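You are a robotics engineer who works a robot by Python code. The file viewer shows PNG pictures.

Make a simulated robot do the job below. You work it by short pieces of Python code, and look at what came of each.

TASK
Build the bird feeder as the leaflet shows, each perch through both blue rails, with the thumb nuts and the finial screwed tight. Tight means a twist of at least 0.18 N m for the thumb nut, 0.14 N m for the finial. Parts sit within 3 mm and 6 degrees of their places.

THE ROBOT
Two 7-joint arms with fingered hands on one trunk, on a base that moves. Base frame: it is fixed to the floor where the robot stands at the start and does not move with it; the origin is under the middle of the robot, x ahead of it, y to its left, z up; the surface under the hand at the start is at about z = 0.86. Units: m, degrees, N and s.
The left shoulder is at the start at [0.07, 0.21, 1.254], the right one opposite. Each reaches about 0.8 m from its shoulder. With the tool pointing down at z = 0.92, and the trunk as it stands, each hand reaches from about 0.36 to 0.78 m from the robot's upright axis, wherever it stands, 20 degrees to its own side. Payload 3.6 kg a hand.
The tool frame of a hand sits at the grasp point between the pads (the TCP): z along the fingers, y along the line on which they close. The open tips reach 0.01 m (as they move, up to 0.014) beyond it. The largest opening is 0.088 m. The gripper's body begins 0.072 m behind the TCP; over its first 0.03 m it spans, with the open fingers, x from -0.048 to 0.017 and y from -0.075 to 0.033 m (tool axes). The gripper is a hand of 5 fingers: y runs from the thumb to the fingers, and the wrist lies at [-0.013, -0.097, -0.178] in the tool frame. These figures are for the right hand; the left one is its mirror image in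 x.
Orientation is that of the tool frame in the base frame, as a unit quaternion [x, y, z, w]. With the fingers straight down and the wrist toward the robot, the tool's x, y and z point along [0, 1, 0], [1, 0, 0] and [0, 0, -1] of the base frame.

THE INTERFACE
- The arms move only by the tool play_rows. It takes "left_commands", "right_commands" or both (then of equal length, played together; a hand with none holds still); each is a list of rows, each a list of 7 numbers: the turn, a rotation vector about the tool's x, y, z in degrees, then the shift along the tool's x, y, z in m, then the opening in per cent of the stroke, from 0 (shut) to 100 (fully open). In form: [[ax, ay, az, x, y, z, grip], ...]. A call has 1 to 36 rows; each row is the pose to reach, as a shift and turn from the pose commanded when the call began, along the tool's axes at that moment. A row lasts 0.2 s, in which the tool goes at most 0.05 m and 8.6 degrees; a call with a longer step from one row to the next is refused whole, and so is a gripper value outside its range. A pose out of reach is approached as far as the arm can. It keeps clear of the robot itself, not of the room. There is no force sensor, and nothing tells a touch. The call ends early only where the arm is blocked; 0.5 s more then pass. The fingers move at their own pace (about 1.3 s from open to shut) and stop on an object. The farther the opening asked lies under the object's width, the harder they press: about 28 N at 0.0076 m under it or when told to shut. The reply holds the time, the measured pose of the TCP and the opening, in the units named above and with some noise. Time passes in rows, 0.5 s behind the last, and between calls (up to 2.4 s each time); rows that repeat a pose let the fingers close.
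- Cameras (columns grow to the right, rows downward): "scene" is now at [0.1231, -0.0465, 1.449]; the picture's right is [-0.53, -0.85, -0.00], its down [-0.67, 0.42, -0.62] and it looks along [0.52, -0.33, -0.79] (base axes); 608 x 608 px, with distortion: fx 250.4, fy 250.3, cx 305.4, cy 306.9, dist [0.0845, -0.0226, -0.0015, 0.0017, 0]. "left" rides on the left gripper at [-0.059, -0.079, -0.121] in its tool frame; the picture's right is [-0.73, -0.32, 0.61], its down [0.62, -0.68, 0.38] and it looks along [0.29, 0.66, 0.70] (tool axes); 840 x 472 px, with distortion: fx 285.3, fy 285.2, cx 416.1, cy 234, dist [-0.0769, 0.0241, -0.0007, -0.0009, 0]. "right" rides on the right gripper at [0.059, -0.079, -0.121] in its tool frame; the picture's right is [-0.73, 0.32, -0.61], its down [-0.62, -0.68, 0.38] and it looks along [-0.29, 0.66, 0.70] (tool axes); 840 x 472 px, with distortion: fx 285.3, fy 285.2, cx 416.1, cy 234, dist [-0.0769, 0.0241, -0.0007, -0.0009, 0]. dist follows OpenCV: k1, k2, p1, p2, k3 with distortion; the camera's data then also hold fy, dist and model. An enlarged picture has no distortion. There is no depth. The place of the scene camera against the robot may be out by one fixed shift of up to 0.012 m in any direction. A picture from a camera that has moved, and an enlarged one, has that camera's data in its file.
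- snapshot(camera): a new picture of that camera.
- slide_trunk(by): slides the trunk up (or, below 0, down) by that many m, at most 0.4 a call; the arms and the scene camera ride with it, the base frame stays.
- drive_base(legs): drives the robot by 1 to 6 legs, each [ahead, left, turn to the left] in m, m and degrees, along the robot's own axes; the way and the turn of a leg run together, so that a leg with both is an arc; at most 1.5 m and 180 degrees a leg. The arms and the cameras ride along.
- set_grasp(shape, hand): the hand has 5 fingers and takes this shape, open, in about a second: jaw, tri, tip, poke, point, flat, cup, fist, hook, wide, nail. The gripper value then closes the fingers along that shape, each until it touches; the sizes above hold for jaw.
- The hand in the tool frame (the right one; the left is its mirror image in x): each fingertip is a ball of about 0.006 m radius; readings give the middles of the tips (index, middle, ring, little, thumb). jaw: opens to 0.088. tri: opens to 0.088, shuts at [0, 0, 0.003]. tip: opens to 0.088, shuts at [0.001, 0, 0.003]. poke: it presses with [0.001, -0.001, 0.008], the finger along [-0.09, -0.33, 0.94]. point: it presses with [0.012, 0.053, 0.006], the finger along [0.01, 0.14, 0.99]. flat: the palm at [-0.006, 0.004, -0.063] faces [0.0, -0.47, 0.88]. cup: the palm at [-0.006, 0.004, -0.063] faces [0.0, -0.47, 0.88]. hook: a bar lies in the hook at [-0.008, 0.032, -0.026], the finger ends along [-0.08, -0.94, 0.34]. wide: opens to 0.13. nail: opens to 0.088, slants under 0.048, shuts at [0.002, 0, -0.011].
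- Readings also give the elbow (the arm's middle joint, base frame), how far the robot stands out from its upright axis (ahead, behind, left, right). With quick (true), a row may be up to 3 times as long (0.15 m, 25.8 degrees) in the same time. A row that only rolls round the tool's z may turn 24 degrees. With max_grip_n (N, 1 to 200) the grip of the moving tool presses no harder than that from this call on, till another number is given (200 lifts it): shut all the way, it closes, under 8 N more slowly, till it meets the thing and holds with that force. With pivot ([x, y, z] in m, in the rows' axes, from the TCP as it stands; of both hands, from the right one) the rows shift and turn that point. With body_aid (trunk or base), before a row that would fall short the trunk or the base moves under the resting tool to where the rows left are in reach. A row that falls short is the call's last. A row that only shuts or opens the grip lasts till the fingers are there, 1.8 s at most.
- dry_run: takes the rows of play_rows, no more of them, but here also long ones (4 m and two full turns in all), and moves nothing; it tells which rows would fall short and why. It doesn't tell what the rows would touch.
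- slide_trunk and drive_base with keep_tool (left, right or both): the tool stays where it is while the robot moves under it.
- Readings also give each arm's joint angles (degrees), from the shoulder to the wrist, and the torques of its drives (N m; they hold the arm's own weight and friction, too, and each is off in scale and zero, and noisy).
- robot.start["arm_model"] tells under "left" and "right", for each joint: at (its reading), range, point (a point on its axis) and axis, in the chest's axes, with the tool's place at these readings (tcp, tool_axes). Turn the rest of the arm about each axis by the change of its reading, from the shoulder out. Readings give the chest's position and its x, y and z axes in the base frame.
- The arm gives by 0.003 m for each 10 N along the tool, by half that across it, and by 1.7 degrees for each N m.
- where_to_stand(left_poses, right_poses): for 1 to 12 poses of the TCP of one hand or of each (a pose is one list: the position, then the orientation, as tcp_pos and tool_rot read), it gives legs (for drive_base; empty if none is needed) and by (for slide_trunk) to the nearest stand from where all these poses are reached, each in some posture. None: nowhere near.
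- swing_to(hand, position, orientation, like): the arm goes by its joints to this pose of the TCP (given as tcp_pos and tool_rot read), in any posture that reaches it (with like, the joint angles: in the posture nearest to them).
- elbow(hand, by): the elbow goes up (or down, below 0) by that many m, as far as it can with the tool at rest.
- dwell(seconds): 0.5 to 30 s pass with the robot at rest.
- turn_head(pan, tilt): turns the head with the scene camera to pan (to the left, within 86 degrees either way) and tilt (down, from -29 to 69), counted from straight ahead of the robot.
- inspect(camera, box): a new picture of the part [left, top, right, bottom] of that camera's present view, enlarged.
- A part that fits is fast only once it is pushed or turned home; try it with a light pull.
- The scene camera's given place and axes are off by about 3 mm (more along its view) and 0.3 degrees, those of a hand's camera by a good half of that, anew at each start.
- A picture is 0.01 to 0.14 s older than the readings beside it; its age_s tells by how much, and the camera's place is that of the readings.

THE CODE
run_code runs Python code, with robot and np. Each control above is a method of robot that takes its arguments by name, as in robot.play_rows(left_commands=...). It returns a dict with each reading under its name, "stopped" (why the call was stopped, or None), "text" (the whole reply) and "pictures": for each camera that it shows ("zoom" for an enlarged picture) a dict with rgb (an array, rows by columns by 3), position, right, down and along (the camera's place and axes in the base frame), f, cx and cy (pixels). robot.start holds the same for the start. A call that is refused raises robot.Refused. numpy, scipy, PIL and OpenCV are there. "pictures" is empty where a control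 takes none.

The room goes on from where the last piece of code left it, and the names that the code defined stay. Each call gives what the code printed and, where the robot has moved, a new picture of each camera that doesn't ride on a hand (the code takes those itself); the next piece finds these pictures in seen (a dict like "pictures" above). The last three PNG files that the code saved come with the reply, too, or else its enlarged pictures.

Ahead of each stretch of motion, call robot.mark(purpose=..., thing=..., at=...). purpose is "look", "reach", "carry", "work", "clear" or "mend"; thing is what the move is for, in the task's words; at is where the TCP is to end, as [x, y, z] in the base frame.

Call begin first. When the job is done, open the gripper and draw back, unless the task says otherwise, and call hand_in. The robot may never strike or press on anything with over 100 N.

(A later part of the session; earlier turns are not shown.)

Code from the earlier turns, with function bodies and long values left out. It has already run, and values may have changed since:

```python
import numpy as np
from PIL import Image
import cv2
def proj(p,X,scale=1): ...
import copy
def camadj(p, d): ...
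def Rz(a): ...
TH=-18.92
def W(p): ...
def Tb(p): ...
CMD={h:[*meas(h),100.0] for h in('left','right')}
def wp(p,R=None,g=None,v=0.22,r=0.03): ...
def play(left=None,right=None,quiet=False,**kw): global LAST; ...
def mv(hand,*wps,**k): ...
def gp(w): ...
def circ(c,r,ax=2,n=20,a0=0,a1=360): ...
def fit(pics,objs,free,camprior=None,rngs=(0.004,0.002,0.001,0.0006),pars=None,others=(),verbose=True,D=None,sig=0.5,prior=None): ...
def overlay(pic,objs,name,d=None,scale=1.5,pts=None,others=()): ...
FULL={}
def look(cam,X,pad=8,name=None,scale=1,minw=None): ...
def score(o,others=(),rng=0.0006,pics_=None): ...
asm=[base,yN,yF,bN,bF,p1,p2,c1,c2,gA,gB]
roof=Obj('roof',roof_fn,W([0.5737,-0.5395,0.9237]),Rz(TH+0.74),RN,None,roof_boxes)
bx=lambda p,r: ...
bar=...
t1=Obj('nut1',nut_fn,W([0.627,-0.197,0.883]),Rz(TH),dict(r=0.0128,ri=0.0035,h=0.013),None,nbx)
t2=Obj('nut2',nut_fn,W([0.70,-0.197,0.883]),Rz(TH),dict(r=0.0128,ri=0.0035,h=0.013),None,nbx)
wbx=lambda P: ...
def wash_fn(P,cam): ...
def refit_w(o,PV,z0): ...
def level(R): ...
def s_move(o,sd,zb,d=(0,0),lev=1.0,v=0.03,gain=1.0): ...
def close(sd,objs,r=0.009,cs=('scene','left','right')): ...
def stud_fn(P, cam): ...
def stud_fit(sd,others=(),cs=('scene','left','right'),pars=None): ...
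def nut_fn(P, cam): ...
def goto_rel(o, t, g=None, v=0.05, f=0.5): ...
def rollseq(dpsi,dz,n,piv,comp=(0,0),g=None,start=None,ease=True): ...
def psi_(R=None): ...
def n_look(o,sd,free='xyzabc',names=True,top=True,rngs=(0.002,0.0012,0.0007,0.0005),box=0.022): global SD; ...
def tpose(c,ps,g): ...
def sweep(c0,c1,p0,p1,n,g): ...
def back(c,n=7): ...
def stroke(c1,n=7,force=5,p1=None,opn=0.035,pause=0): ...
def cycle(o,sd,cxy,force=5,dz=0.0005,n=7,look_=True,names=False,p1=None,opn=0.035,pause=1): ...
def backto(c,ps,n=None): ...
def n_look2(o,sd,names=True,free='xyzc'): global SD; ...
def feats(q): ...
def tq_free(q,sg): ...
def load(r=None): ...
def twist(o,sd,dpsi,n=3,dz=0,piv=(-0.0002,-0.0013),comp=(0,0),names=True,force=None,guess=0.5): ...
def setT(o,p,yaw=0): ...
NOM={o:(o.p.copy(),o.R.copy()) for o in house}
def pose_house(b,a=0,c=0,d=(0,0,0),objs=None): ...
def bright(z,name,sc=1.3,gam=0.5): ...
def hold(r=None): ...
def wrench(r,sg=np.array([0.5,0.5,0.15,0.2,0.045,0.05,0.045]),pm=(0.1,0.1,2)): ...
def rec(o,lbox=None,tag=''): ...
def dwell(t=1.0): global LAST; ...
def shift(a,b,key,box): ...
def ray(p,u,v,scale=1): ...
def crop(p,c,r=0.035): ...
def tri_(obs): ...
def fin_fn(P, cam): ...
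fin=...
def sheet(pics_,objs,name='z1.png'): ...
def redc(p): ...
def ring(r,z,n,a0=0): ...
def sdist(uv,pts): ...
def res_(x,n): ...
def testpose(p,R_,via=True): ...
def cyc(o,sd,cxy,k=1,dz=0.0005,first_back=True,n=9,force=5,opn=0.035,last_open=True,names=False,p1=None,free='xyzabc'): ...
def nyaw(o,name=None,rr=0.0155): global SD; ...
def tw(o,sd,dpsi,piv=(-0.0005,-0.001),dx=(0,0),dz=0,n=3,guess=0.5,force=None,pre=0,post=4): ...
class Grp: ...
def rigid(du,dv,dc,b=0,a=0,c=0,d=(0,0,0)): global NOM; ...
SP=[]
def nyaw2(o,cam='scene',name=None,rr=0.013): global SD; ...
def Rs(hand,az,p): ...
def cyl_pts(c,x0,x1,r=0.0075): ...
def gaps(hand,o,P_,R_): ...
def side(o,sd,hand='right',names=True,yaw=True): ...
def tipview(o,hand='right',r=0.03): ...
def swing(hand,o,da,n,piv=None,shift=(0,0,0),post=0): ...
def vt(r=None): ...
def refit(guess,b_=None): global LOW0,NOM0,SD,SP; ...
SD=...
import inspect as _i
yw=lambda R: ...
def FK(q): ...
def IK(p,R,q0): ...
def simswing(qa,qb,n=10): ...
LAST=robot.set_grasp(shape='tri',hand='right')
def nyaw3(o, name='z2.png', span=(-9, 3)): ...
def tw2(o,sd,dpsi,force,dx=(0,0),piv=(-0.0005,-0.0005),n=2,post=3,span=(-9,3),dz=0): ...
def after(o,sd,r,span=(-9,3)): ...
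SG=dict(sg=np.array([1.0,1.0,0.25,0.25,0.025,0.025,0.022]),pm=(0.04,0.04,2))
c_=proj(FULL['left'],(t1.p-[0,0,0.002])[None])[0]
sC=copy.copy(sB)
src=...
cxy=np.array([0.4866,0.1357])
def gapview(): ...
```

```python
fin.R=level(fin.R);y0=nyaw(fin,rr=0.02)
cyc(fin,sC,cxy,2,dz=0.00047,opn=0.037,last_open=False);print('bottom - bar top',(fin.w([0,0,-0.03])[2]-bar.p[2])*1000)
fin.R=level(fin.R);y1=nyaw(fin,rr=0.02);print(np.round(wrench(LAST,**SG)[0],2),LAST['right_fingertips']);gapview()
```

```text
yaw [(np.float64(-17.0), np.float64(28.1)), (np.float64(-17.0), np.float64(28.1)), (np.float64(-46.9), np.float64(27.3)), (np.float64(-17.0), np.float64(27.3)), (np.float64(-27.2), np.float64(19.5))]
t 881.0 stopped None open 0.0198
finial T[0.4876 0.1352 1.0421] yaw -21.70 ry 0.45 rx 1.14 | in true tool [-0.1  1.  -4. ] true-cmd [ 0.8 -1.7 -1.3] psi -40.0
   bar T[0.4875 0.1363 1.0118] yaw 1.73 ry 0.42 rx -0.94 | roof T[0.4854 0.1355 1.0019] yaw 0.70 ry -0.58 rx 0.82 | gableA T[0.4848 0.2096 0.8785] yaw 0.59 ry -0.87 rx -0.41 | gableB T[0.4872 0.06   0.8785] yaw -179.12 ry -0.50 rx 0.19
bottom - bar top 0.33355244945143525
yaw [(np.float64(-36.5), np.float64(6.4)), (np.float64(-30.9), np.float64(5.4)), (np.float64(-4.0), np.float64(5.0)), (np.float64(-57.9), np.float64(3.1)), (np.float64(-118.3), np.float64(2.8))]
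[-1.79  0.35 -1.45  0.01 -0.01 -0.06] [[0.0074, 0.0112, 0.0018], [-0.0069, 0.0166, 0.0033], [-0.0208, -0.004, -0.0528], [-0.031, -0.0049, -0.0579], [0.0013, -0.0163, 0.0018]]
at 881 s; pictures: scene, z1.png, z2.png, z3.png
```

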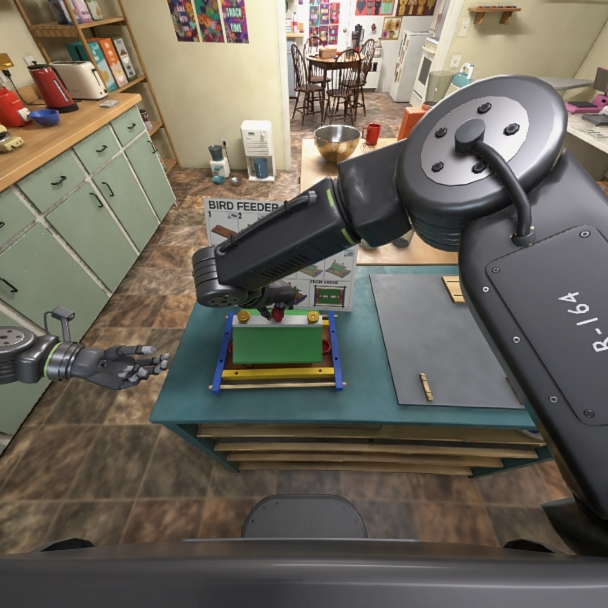

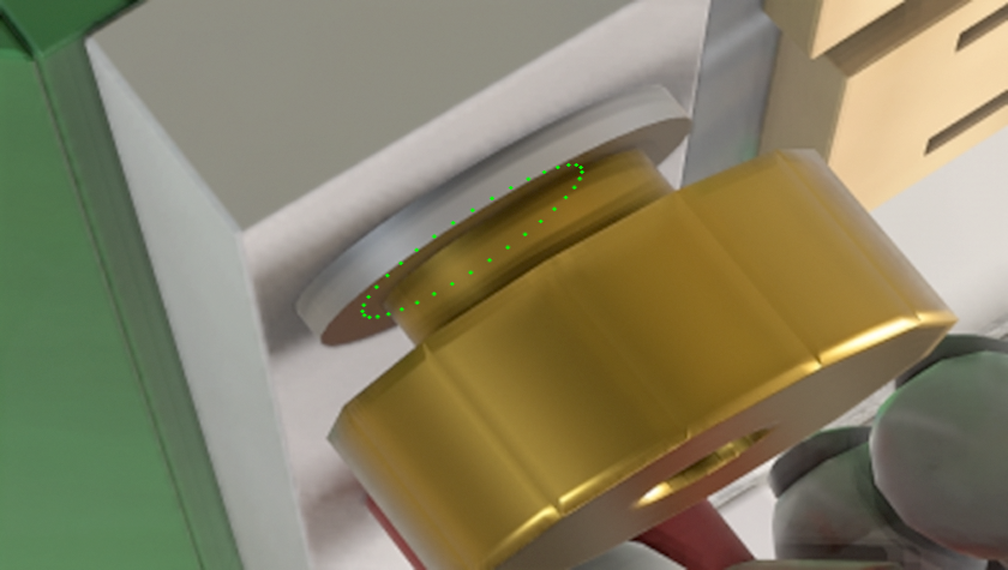

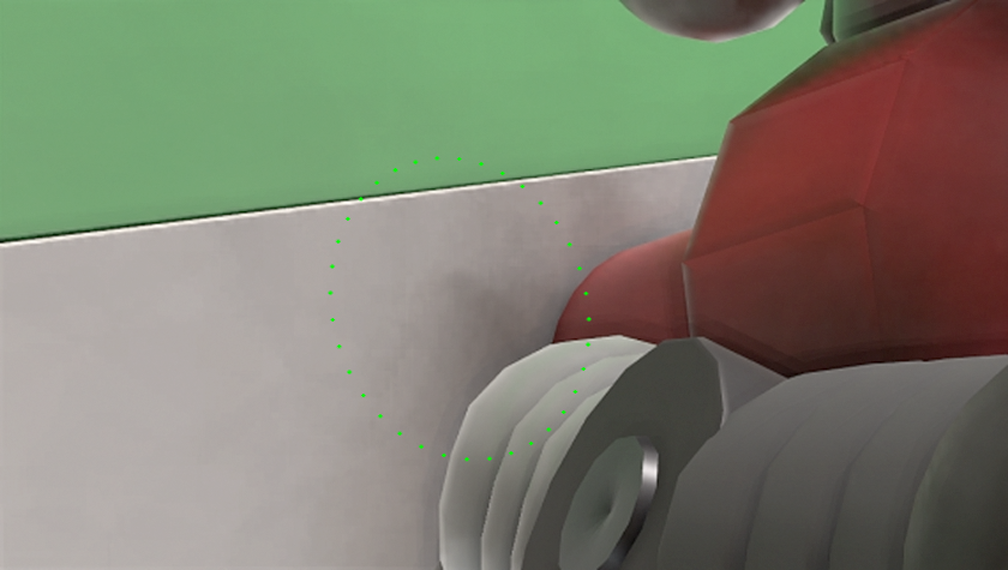

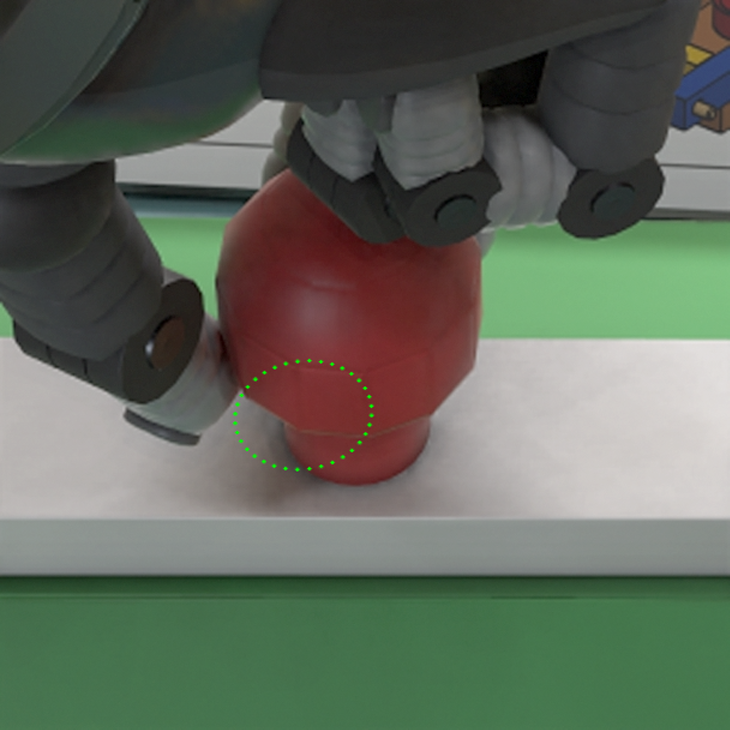

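```python
robot.mark(purpose='mend',thing='finial',at=[float(x) for x in CMD['right'][0]])
G=refit((0.0024,0.0216,0.8))
for j,(z,c) in enumerate(SP): overlay(z,asm+[t1,t2],f'z{j+1}.png',SD[c],scale=1.5)
```

```text
shift 0.0023 0.0219 0.79 resid mm [-0.9  0.1  0.5  0.2  0.2  0.7  0.5  0.  -0.9 -0.5  0.2 -0.4  0.1 -0.1  0.3 -0.1]
at 881 s; pictures: z1.png, z2.png, z3.png
```

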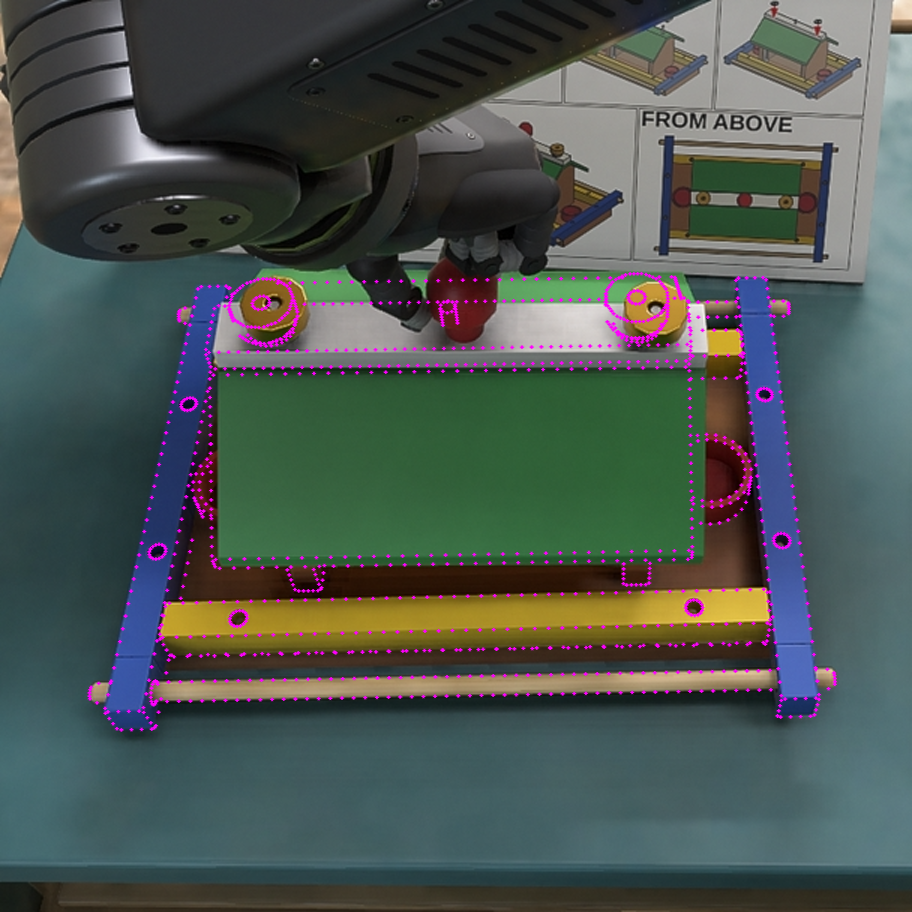

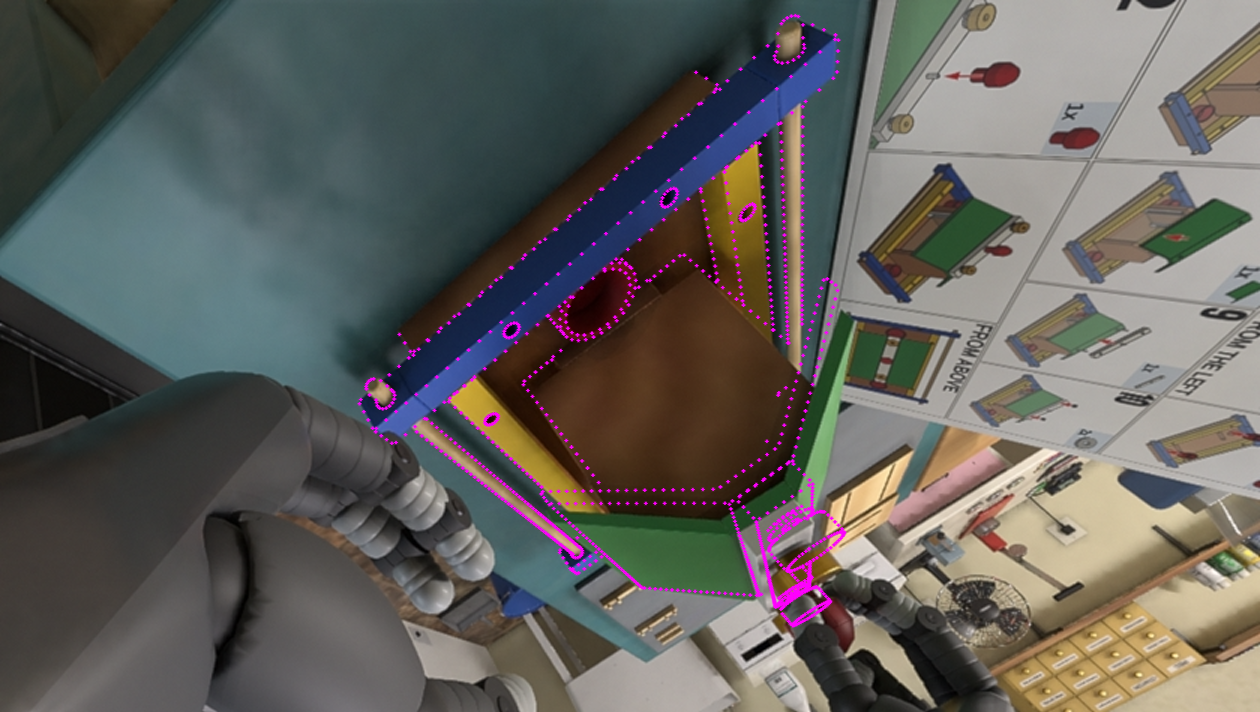

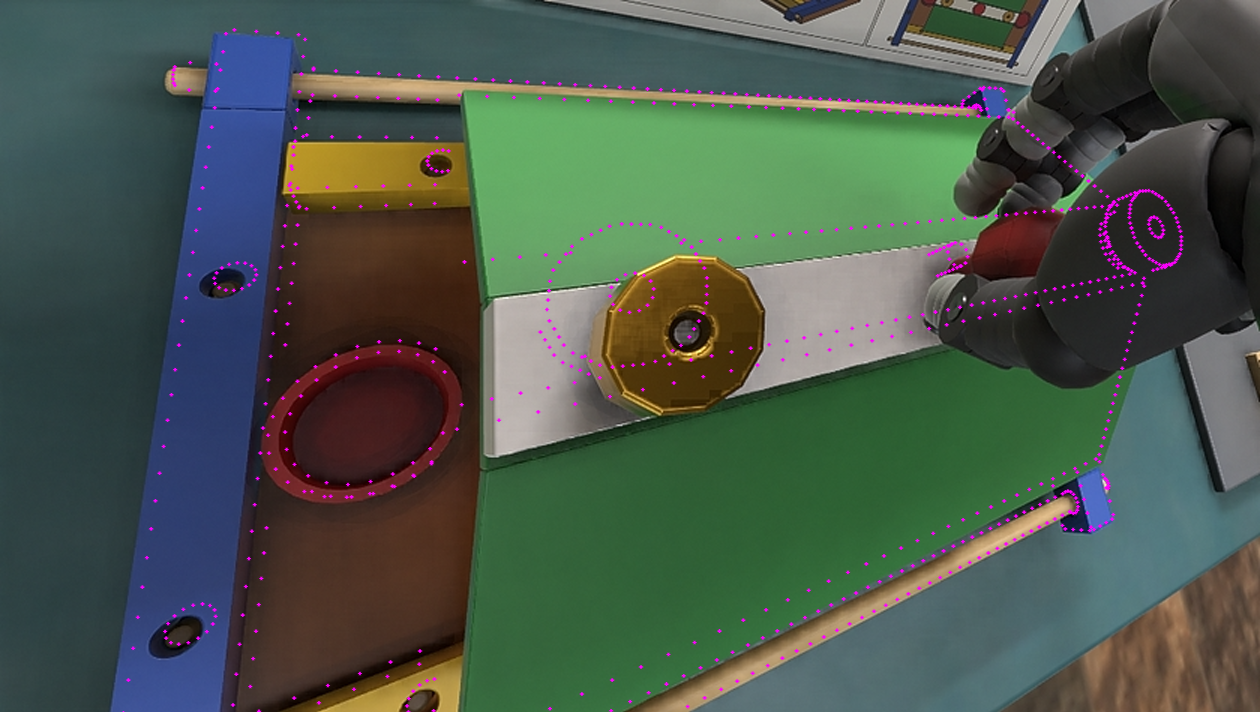

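```python
P,R,g=CMD['right'];P2=P+W([0.0048,0.0075,-0.004])
s=mv('right',wp(P2,R,0,v=0.012));r=play(right=s+[s[-1]]+[(P2,R,gp(0.048))],quiet=True);print(r['time'],r['right_opening'])
G=refit((0.0023,0.0219,0.8))
for j,(z,c) in enumerate(SP): overlay(z,asm+[t1,t2],f'z{j+1}.png',SD[c],scale=1.5)
```

```text
883.8 0.049
shift 0.0024 0.022 0.79 resid mm [-0.9  0.1  0.6  0.3  0.2  0.7  0.5  0.1 -1.  -0.5  0.3 -0.4  0.1 -0.   0.3 -0.2]
at 884 s; pictures: scene, z1.png, z2.png, z3.png
```

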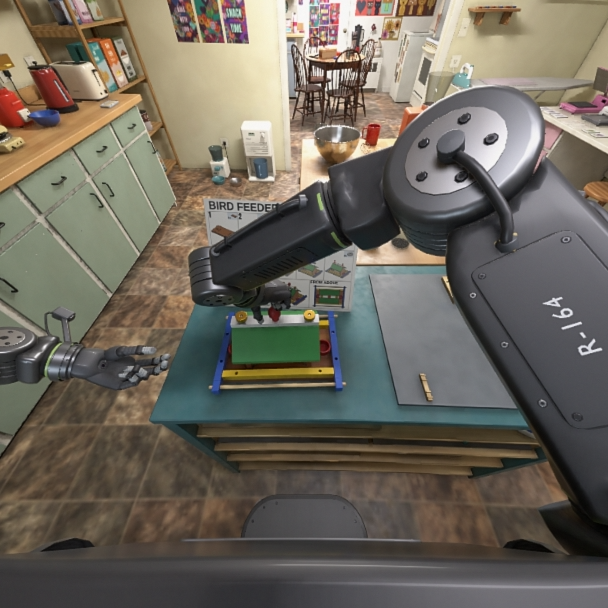

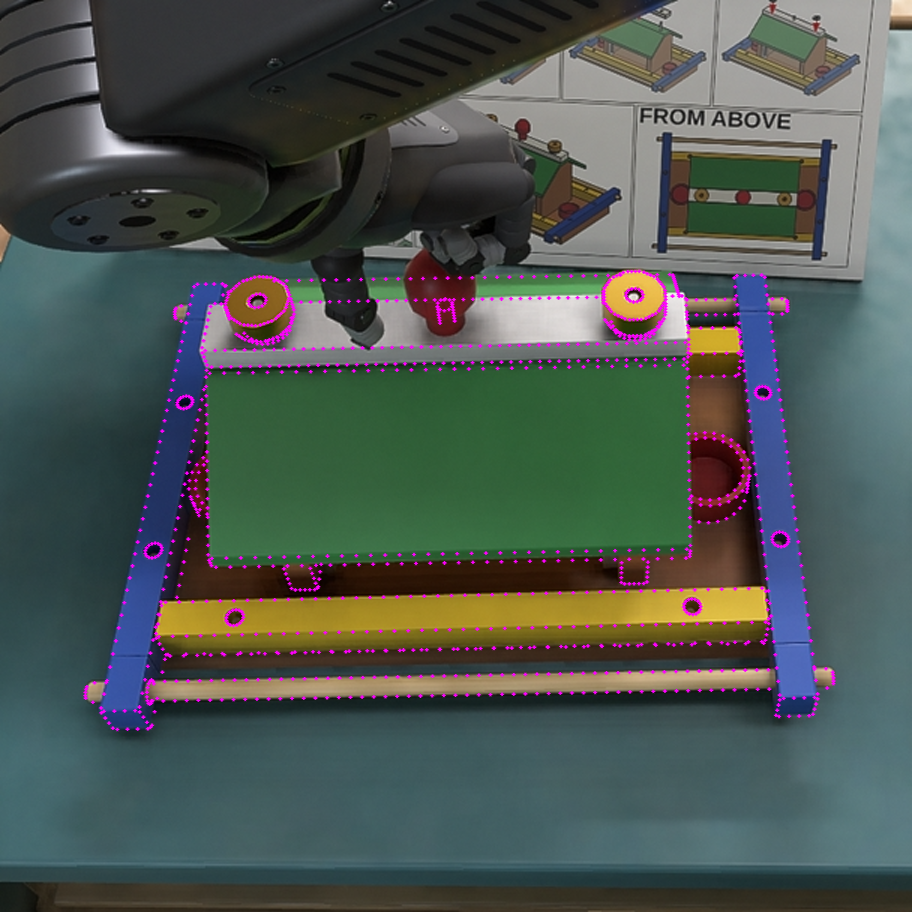

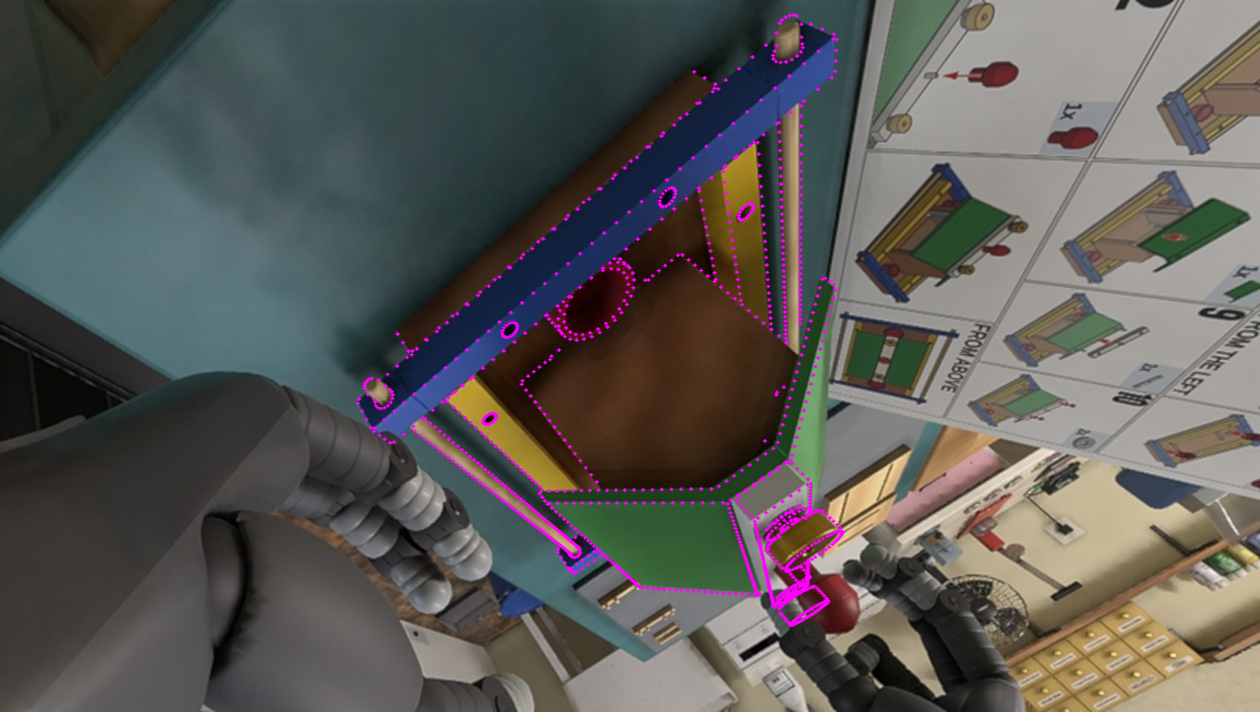

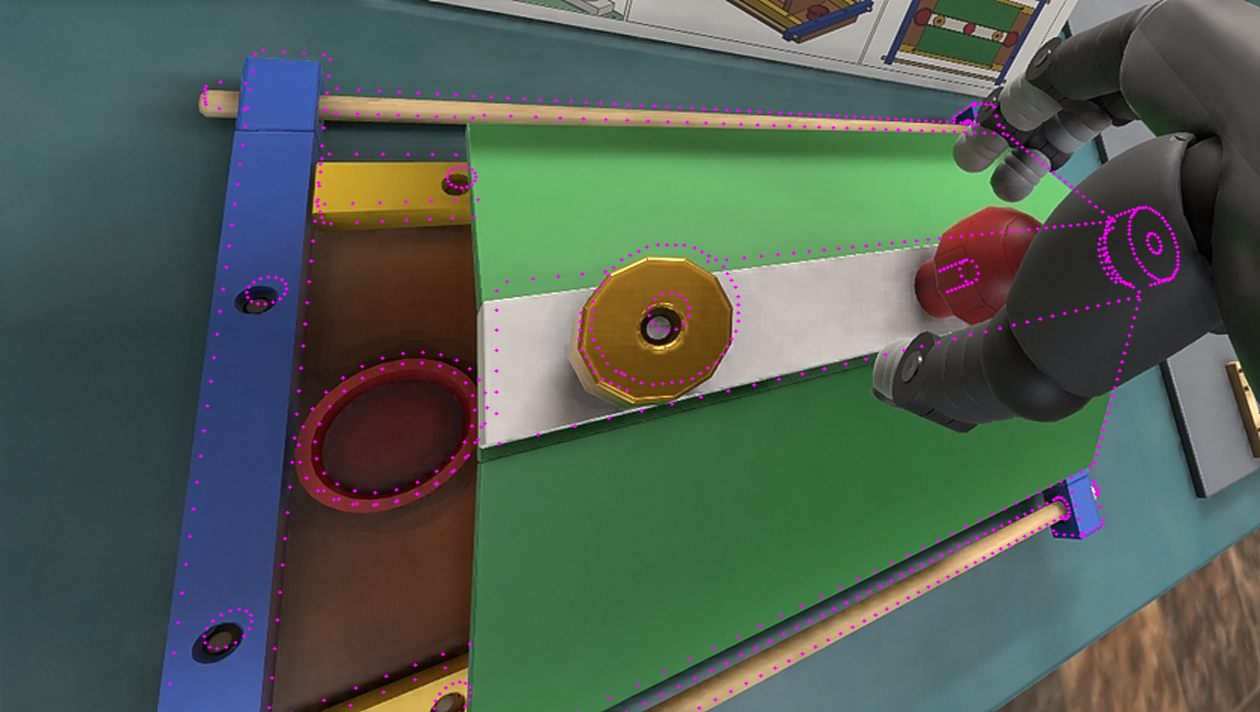

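```python
fin.p=bar.w([0,0,0.030]);fin.R=Rz(TH-20)
n_look(fin,sC,free='xyzc',box=0.03,rngs=(0.003,0.002,0.0012,0.0007,0.0005));print('bottom - bar top',(fin.w([0,0,-0.03])[2]-bar.p[2])*1000)
fin.R=level(fin.R);y1=nyaw(fin,'z3.png',rr=0.02)
```

```text
finial T[0.4863 0.1362 1.0433] yaw -33.72 ry 0.00 rx 0.00 | in true tool [-9.1 -0.1 -7.6] true-cmd [ 1.3 -2.   0.3] psi -40.0
   bar T[0.4861 0.1359 1.0133] yaw 1.25 ry 0.21 rx -0.14 | roof T[0.4877 0.1359 1.0019] yaw 1.24 ry 1.53 rx -0.14 | gableA T[0.4848 0.2099 0.8785] yaw 0.49 ry -0.20 rx 0.19 | gableB T[0.4869 0.0597 0.8785] yaw -179.21 ry -0.19 rx 0.46
bottom - bar top -0.04603954486137596
yaw [(np.float64(-33.2), np.float64(30.4)), (np.float64(-33.2), np.float64(30.4)), (np.float64(-33.2), np.float64(30.4)), (np.float64(-25.1), np.float64(24.4)), (np.float64(-46.8), np.float64(20.0))]
at 884 s; pictures: z1.png, z2.png, z3.png
```

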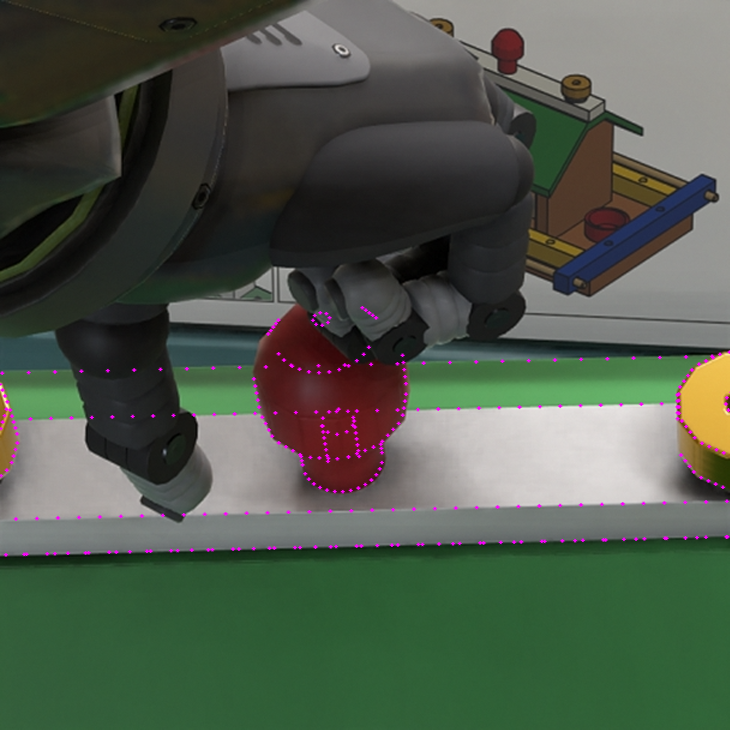

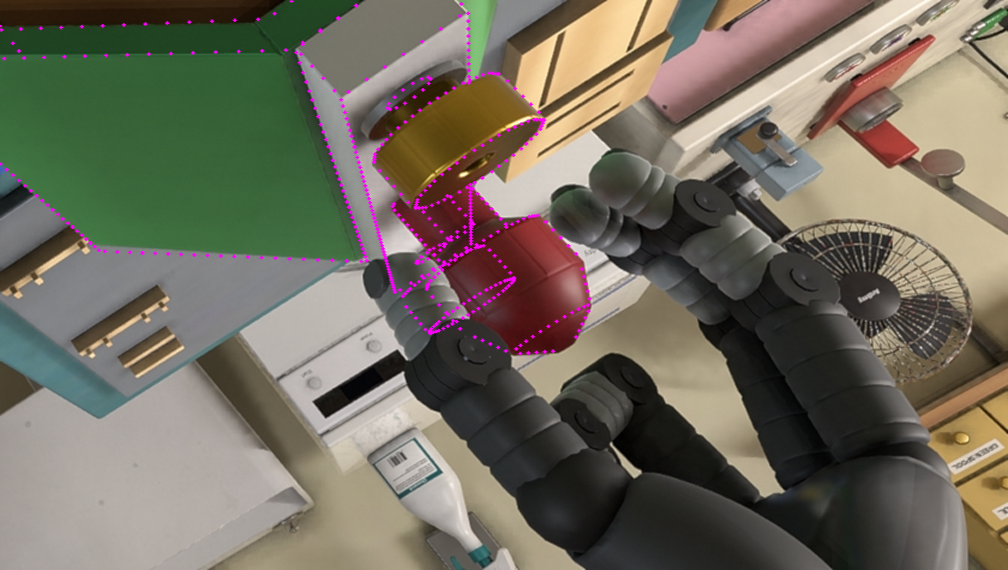

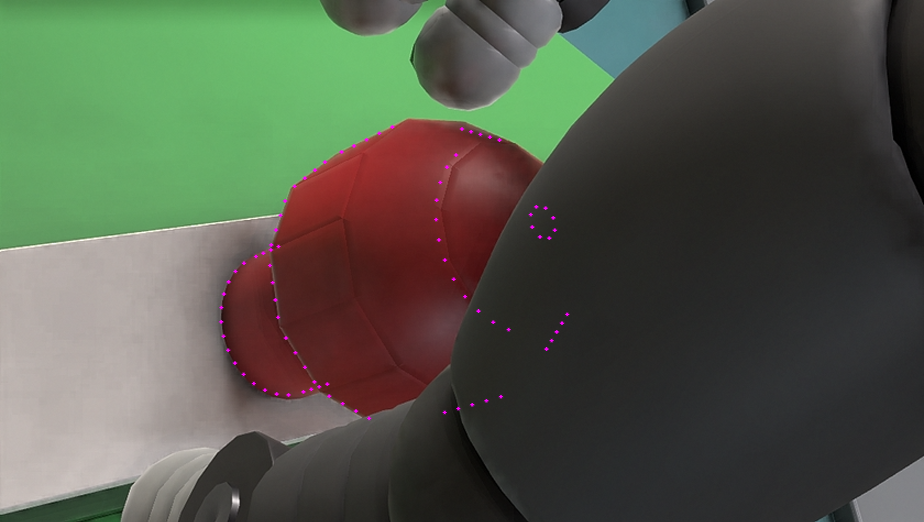

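```python
roof.p,roof.R=NOM[roof][0].copy(),NOM[roof][1].copy()
P,R,g=CMD['right'];c=fin.p.copy();c[2]=1.0431;p0=psi_();PIV=np.array([-0.0006,0.0,-0.0038])
s=sweep(c,c,p0,66.8,7,g);d=P-tpose(c,p0,g)[0];s=[(p+d*max(0,1-(i+1)/2),R_,gp(0.049-0.012*min(1,max(0,(i-1)/4)))) for i,(p,R_,g_) in enumerate(s)]
robot.mark(purpose='reach',thing='finial',at=[float(x) for x in s[-1][0]])
r=play(right=s+[s[-1]],quiet=True);print(r['time'],r['right_opening'])
n_look(fin,sC,free='xyz',box=0.03,names=False);nyaw(fin,'z2.png',rr=0.02)
c_=proj(FULL['left'],(fin.p-[0,0,0.004])[None])[0];LBOX=[int(c_[0]-70),int(c_[1]-40),int(c_[0]+70),int(c_[1]+40)];rec(fin)
```

```text
Traceback (most recent call last):
  File "code432", line 5, in <module>
    r=play(right=s+[s[-1]],quiet=True);print(r['time'],r['right_opening'])
  File "code13", line 49, in play
    r=robot.play_rows(**args,**kw); LAST=r
Refused: row 1 steps farther than a row can; nothing moved
at 884 s; pictures: scene
```

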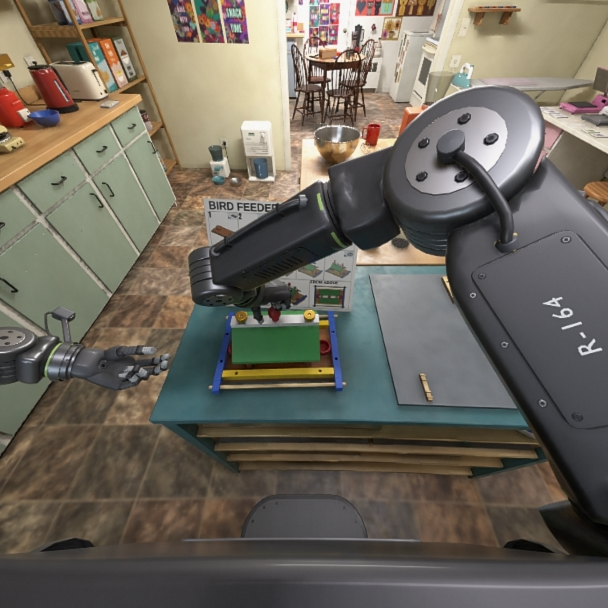

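```python
ps=[p0+6,p0+14]+list(np.linspace(p0+14,66.8,6)[1:]);s=[tpose(c,x,g) for x in ps]
s=[(p+d*max(0,1-(i+1)/2),R_,gp(0.049-0.012*min(1,max(0,(i-1)/4)))) for i,(p,R_,g_) in enumerate(s)]
r=play(right=s+[s[-1]],quiet=True);print(r['time'],r['right_opening'])
n_look(fin,sC,free='xyz',box=0.03,names=False);nyaw(fin,'z2.png',rr=0.02)
c_=proj(FULL['left'],(fin.p-[0,0,0.004])[None])[0];LBOX=[int(c_[0]-70),int(c_[1]-40),int(c_[0]+70),int(c_[1]+40)];rec(fin)
```

```text
885.9 0.0378
finial T[0.4858 0.1359 1.0439] yaw -33.20 ry 0.00 rx 0.00 | in true tool [-0.2 -1.4 -3.8] true-cmd [-0.3 -0.5  0.8] psi 66.8
   bar T[0.4862 0.136  1.0132] yaw 1.45 ry 0.09 rx -0.00 | roof T[0.4854 0.1359 1.0014] yaw 1.22 ry -0.22 rx -0.09 | gableA T[0.4848 0.2098 0.8785] yaw 0.49 ry -0.20 rx 0.11 | gableB T[0.4869 0.06   0.8785] yaw -179.21 ry -0.30 rx 0.67
yaw [(np.float64(-32.4), np.float64(37.0)), (np.float64(-33.6), np.float64(36.5)), (np.float64(-33.5), np.float64(36.4)), (np.float64(-33.5), np.float64(36.4)), (np.float64(-14.9), np.float64(28.3))]
dt [-0.22  0.62  0.01 -0.16  0.06  0.04 -0.06] F [-0.4 -0.4 -0.4] M [-0.034  0.14  -0.138] sd 0.041
tips [[7.0, 25.0], [-6.9, 23.7], [-0.2, -25.5]] centre [ 2.3 -0.1] R 25.5 open 0.0378
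at 886 s; pictures: scene, z2.png, z1.png
```

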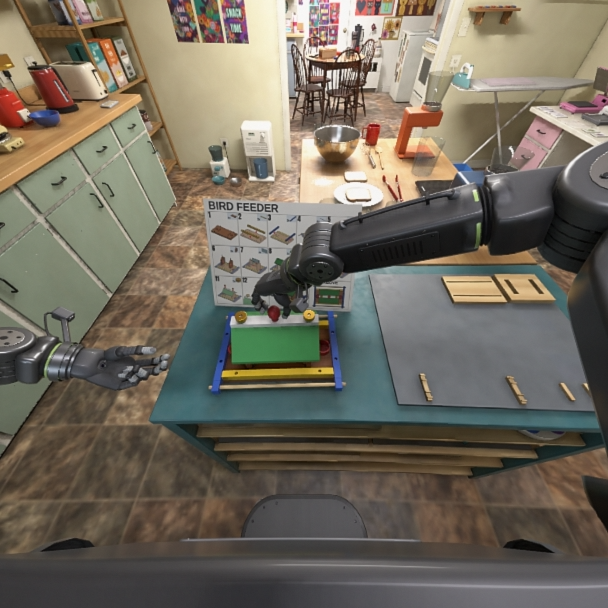

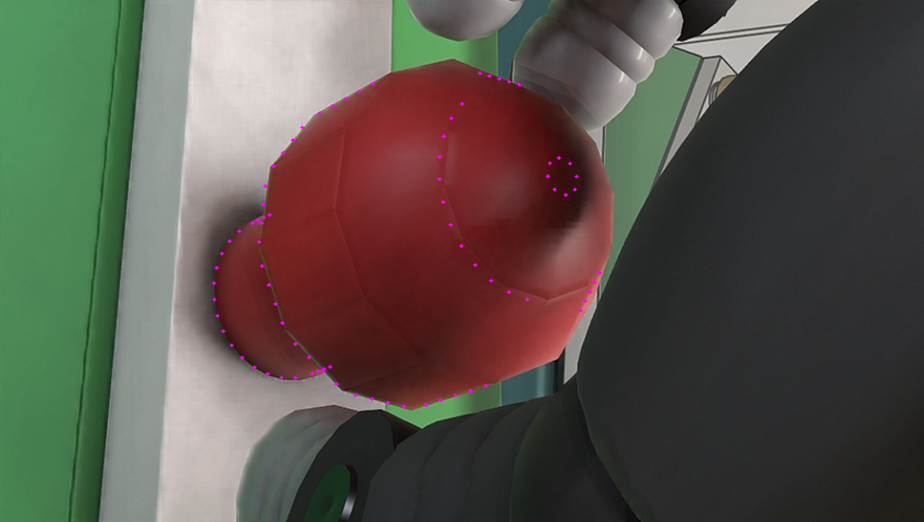

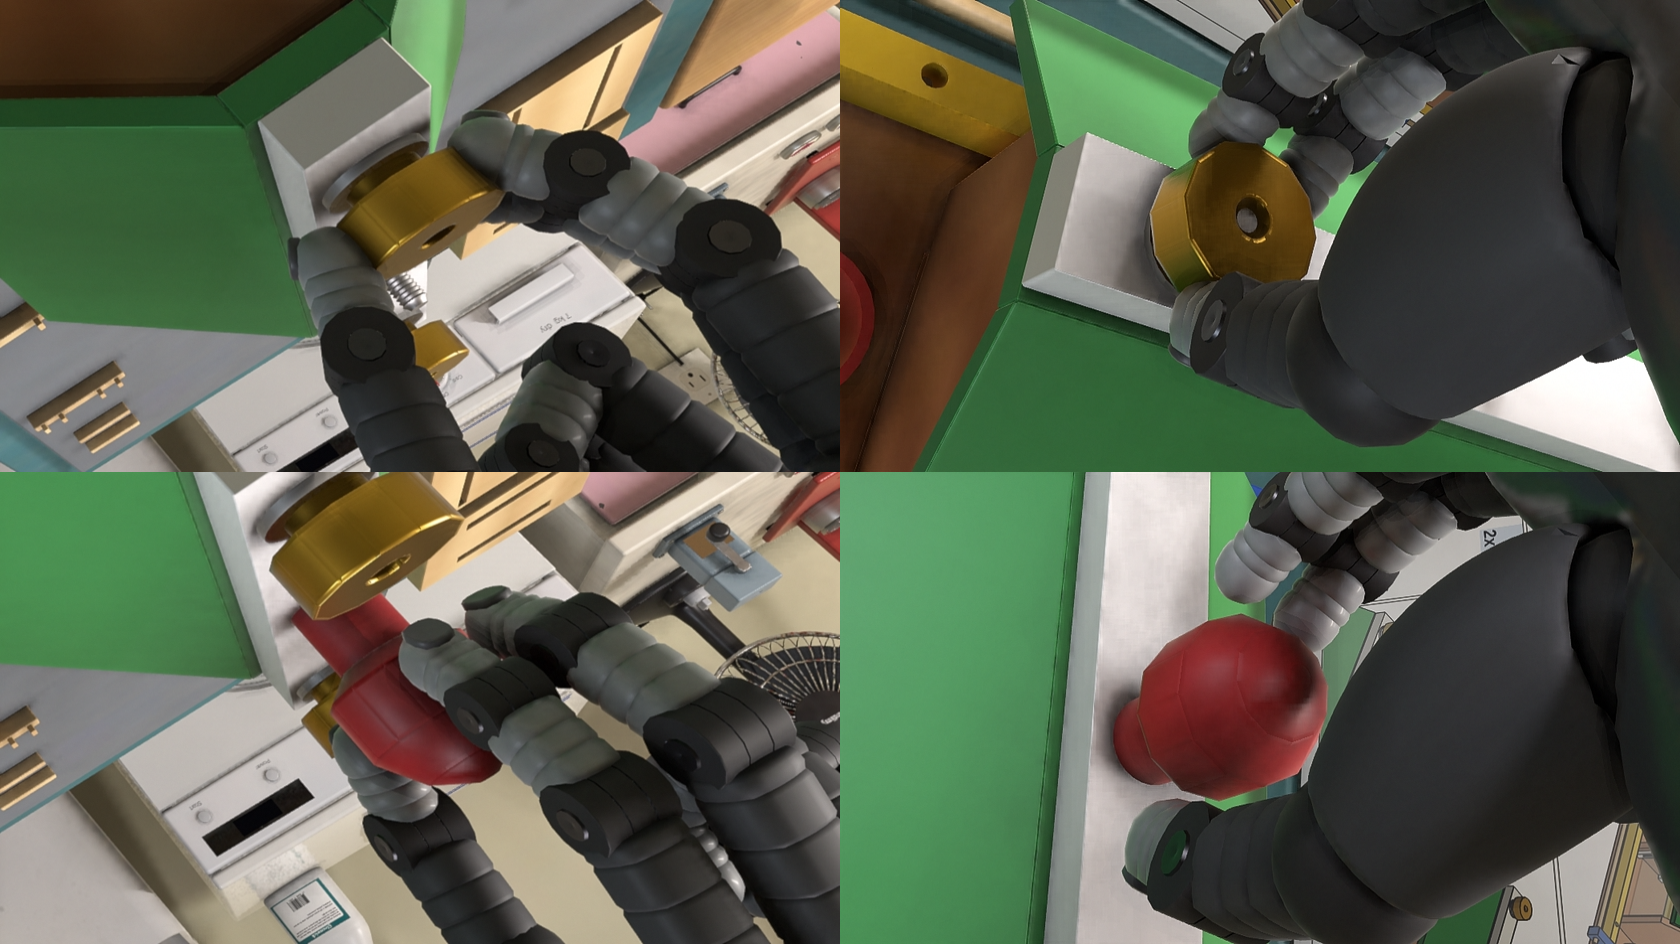

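```python
fin.R=Rz(-33.2-yw(fin.R))@fin.R
def nyaw3(o,name='z2.png',span=(-9,3),rr=0.015):
    z=look('right',bx(o.p-[0,0,0.004],rr),pad=2);out=[]
    for dy in np.arange(span[0],span[1]+0.1,2):
        q=copy.copy(o);q.R=Rz(dy)@o.R
        try: fit([(z,'right')],[q],{q:'xy'},D=SD,rngs=(0.0008,0.0004,0.0002),verbose=False,prior={q:[.001,.001,.0005,9,9,90]})
        except Exception: continue
        out.append((score(q,(),0.00012,[(z,'right')]),q))
    print([(round(float(yw(q.R)),1),round(float(s_),1)) for s_,q in out]);b=max(out,key=lambda t:t[0])[1];overlay(z,[b],name,SD['right'],scale=1.1);return b
robot.mark(purpose='work',thing='finial',at=[float(x) for x in CMD['right'][0]])
P,R,g=CMD['right'];P1=P+R@[0.0002,-0.0008,0]
s=[(P1,R,g),(P1,R,0),(P1,R,0),(P1,R,0)]+rollseq(-20,-0.0004,3,(-0.0005,-0.0002),comp=(-0.0003,0.0001),g=0,start=(P1,R,0),ease=False)
r=play(right=s+[s[-1]]*2,quiet=True,max_grip_n=16);fin.R=Rz(-12)@fin.R;after(fin,sC,r,span=(-10,12))
```

```text
t 888.9
finial T[0.4859 0.1361 1.0439] yaw -45.20 ry 0.00 rx 0.00 | in true tool [-1.4 -0.1 -4.6] true-cmd [-0.8 -0.3  0.5] psi 46.8
   bar T[0.4863 0.1362 1.013 ] yaw 1.17 ry 0.08 rx -0.15 | roof T[0.4857 0.1359 1.0014] yaw 1.13 ry -0.28 rx -0.05 | gableA T[0.485  0.2098 0.8785] yaw 0.49 ry 0.03 rx -0.04 | gableB T[0.4869 0.0601 0.8785] yaw -179.21 ry -0.13 rx 0.84
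dt [-0.71  0.07 -1.04 -0.05  0.23 -0.46  0.01] F [-1.  -1.7  1.1] M [0.088 0.02  0.087] sd 0.035
tips [[7.6, 16.0], [-7.1, 16.5], [-2.7, -17.0]] centre [-0.3  0.4] R 17.5 open 0.0203
[(-55.2, 13.9), (-53.2, 20.9), (-51.2, 18.9), (-49.2, 19.5), (-47.2, 21.6), (-45.2, 23.6), (-43.2, 24.6), (-41.2, 22.5), (-39.2, 19.4), (-37.2, 19.3), (-35.2, 18.8), (-33.2, 20.1)]
rot [-0.04  0.16 -0.02] wrist-only [-0.98 -2.44  0.77  0.01  0.01  0.09] yaw -43.2
at 889 s; pictures: scene, z1.png, z2.png
```

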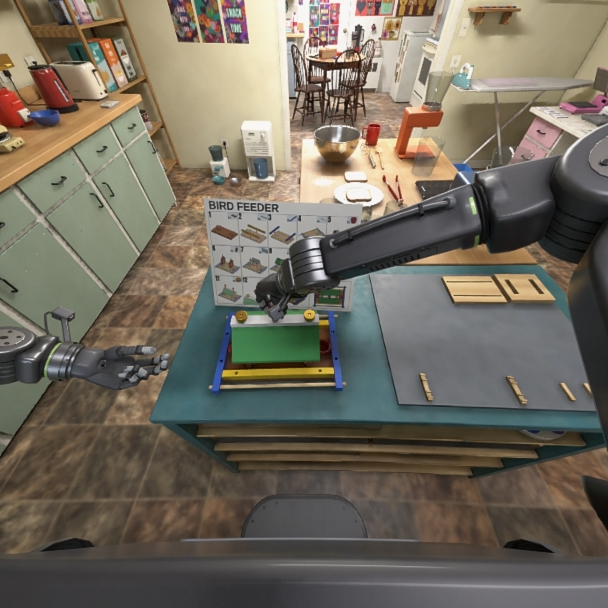

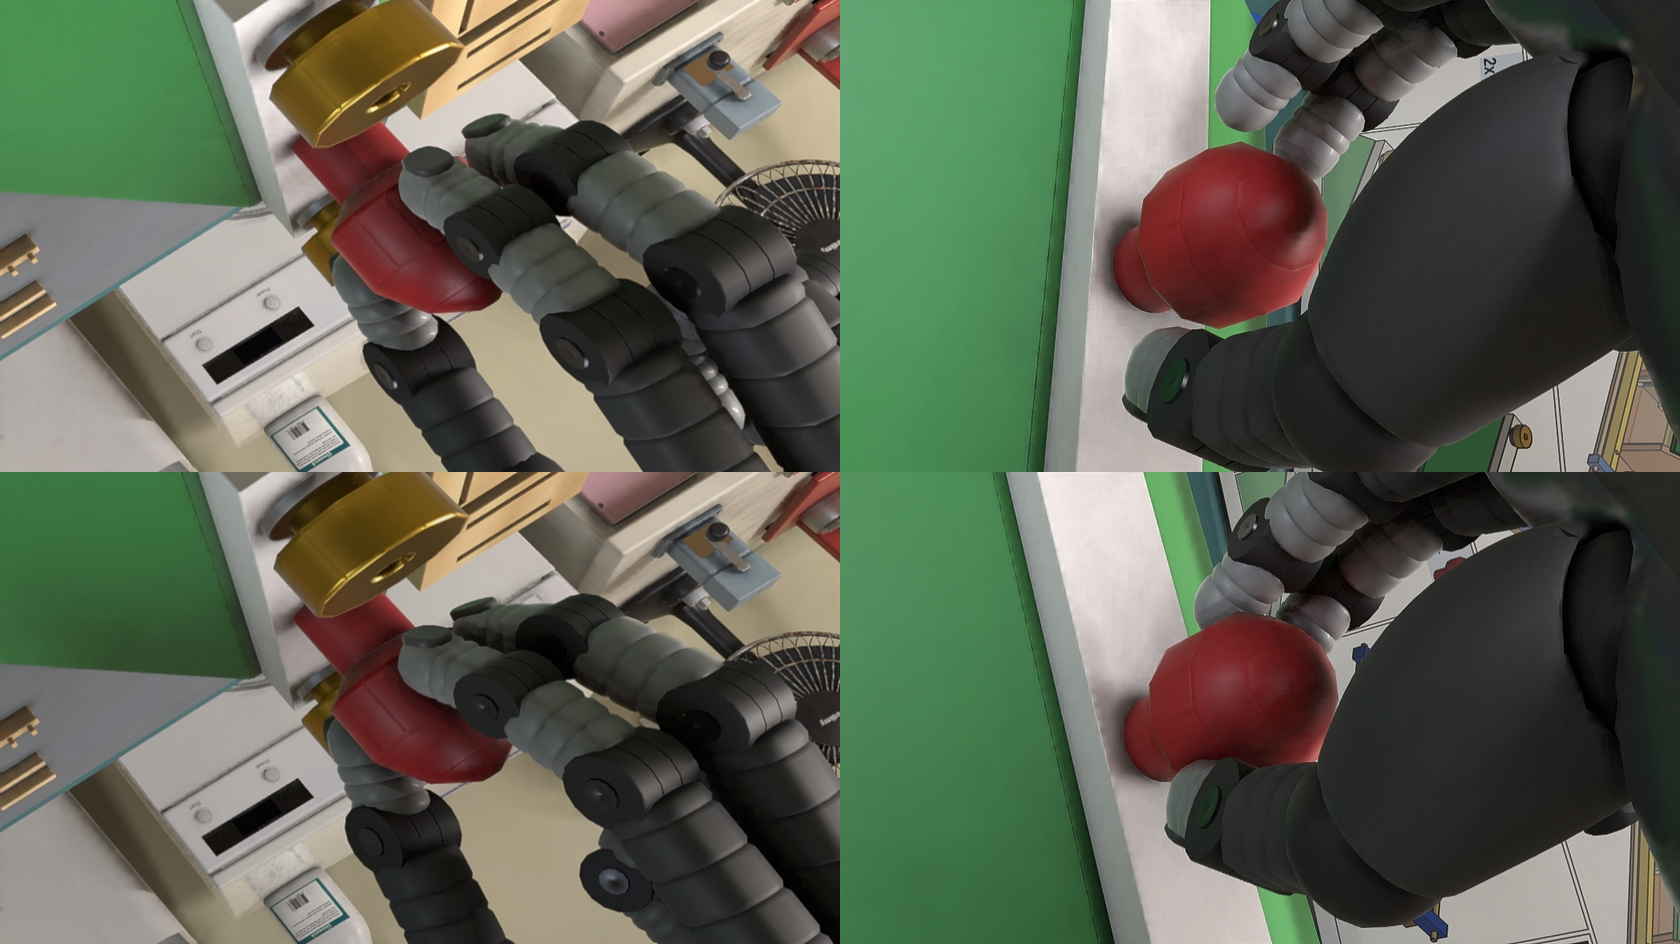

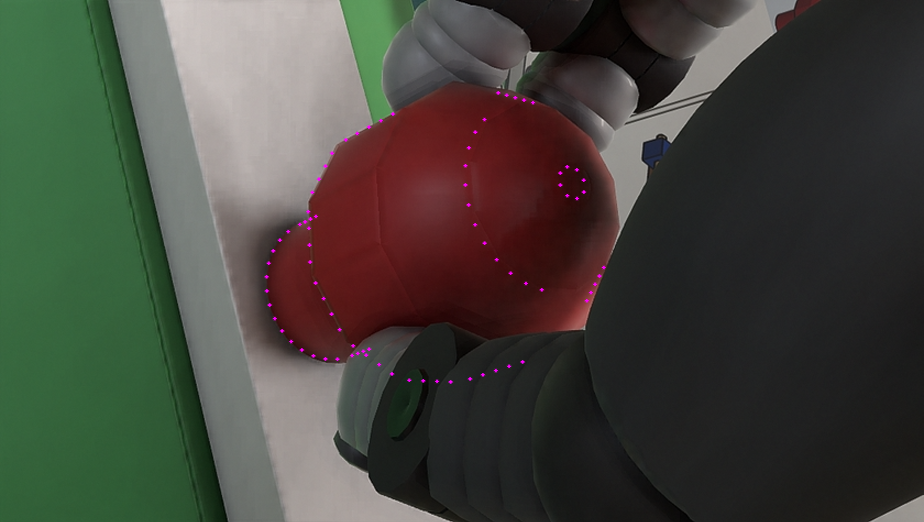

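```python
P,R,g=CMD['right'];d=Tb(R@[0.0004,0.0005,0])+[-0.00025,0.0001,0]
s=[(P,R,0)]+rollseq(-15,-0.0002,3,(-0.0008,0.0),comp=d[:2],g=0,ease=False)
r=play(right=s+[s[-1]]*2,quiet=True,max_grip_n=19);fin.R=Rz(-10)@fin.R;after(fin,sC,r,span=(-8,10))
```

```text
t 890.3
finial T[0.4859 0.1361 1.0437] yaw -53.20 ry 0.00 rx 0.00 | in true tool [-2.2 -0.4 -4.4] true-cmd [-0.6 -0.2  0.6] psi 31.8
   bar T[0.4863 0.1362 1.0132] yaw 1.15 ry 0.18 rx -0.13 | roof T[0.4857 0.1358 1.0013] yaw 1.06 ry -0.30 rx -0.02 | gableA T[0.4851 0.2098 0.8785] yaw 0.49 ry -0.02 rx -0.13 | gableB T[0.4869 0.0603 0.8785] yaw -179.21 ry -0.09 rx 0.98
dt [-0.86  1.59 -1.4  -0.09  0.15 -0.68  0.09] F [-2.5 -1.4  1.3] M [-0.097 -0.007  0.224] sd 0.035
tips [[7.1, 15.1], [-7.1, 16.5], [-1.0, -16.8]] centre [-1.5  0.3] R 17.1 open 0.0189
[(-61.2, 18.3), (-59.2, 19.0), (-57.2, 18.6), (-55.2, 20.3), (-53.2, 21.5), (-51.2, 20.5), (-49.2, 22.2), (-47.2, 21.7), (-45.2, 18.8), (-43.2, 16.1)]
rot [-0.02  0.16 -0.61] wrist-only [-2.48 -0.85  1.23 -0.01 -0.01  0.22] yaw -49.2
at 890 s; pictures: scene, z1.png, z2.png
```

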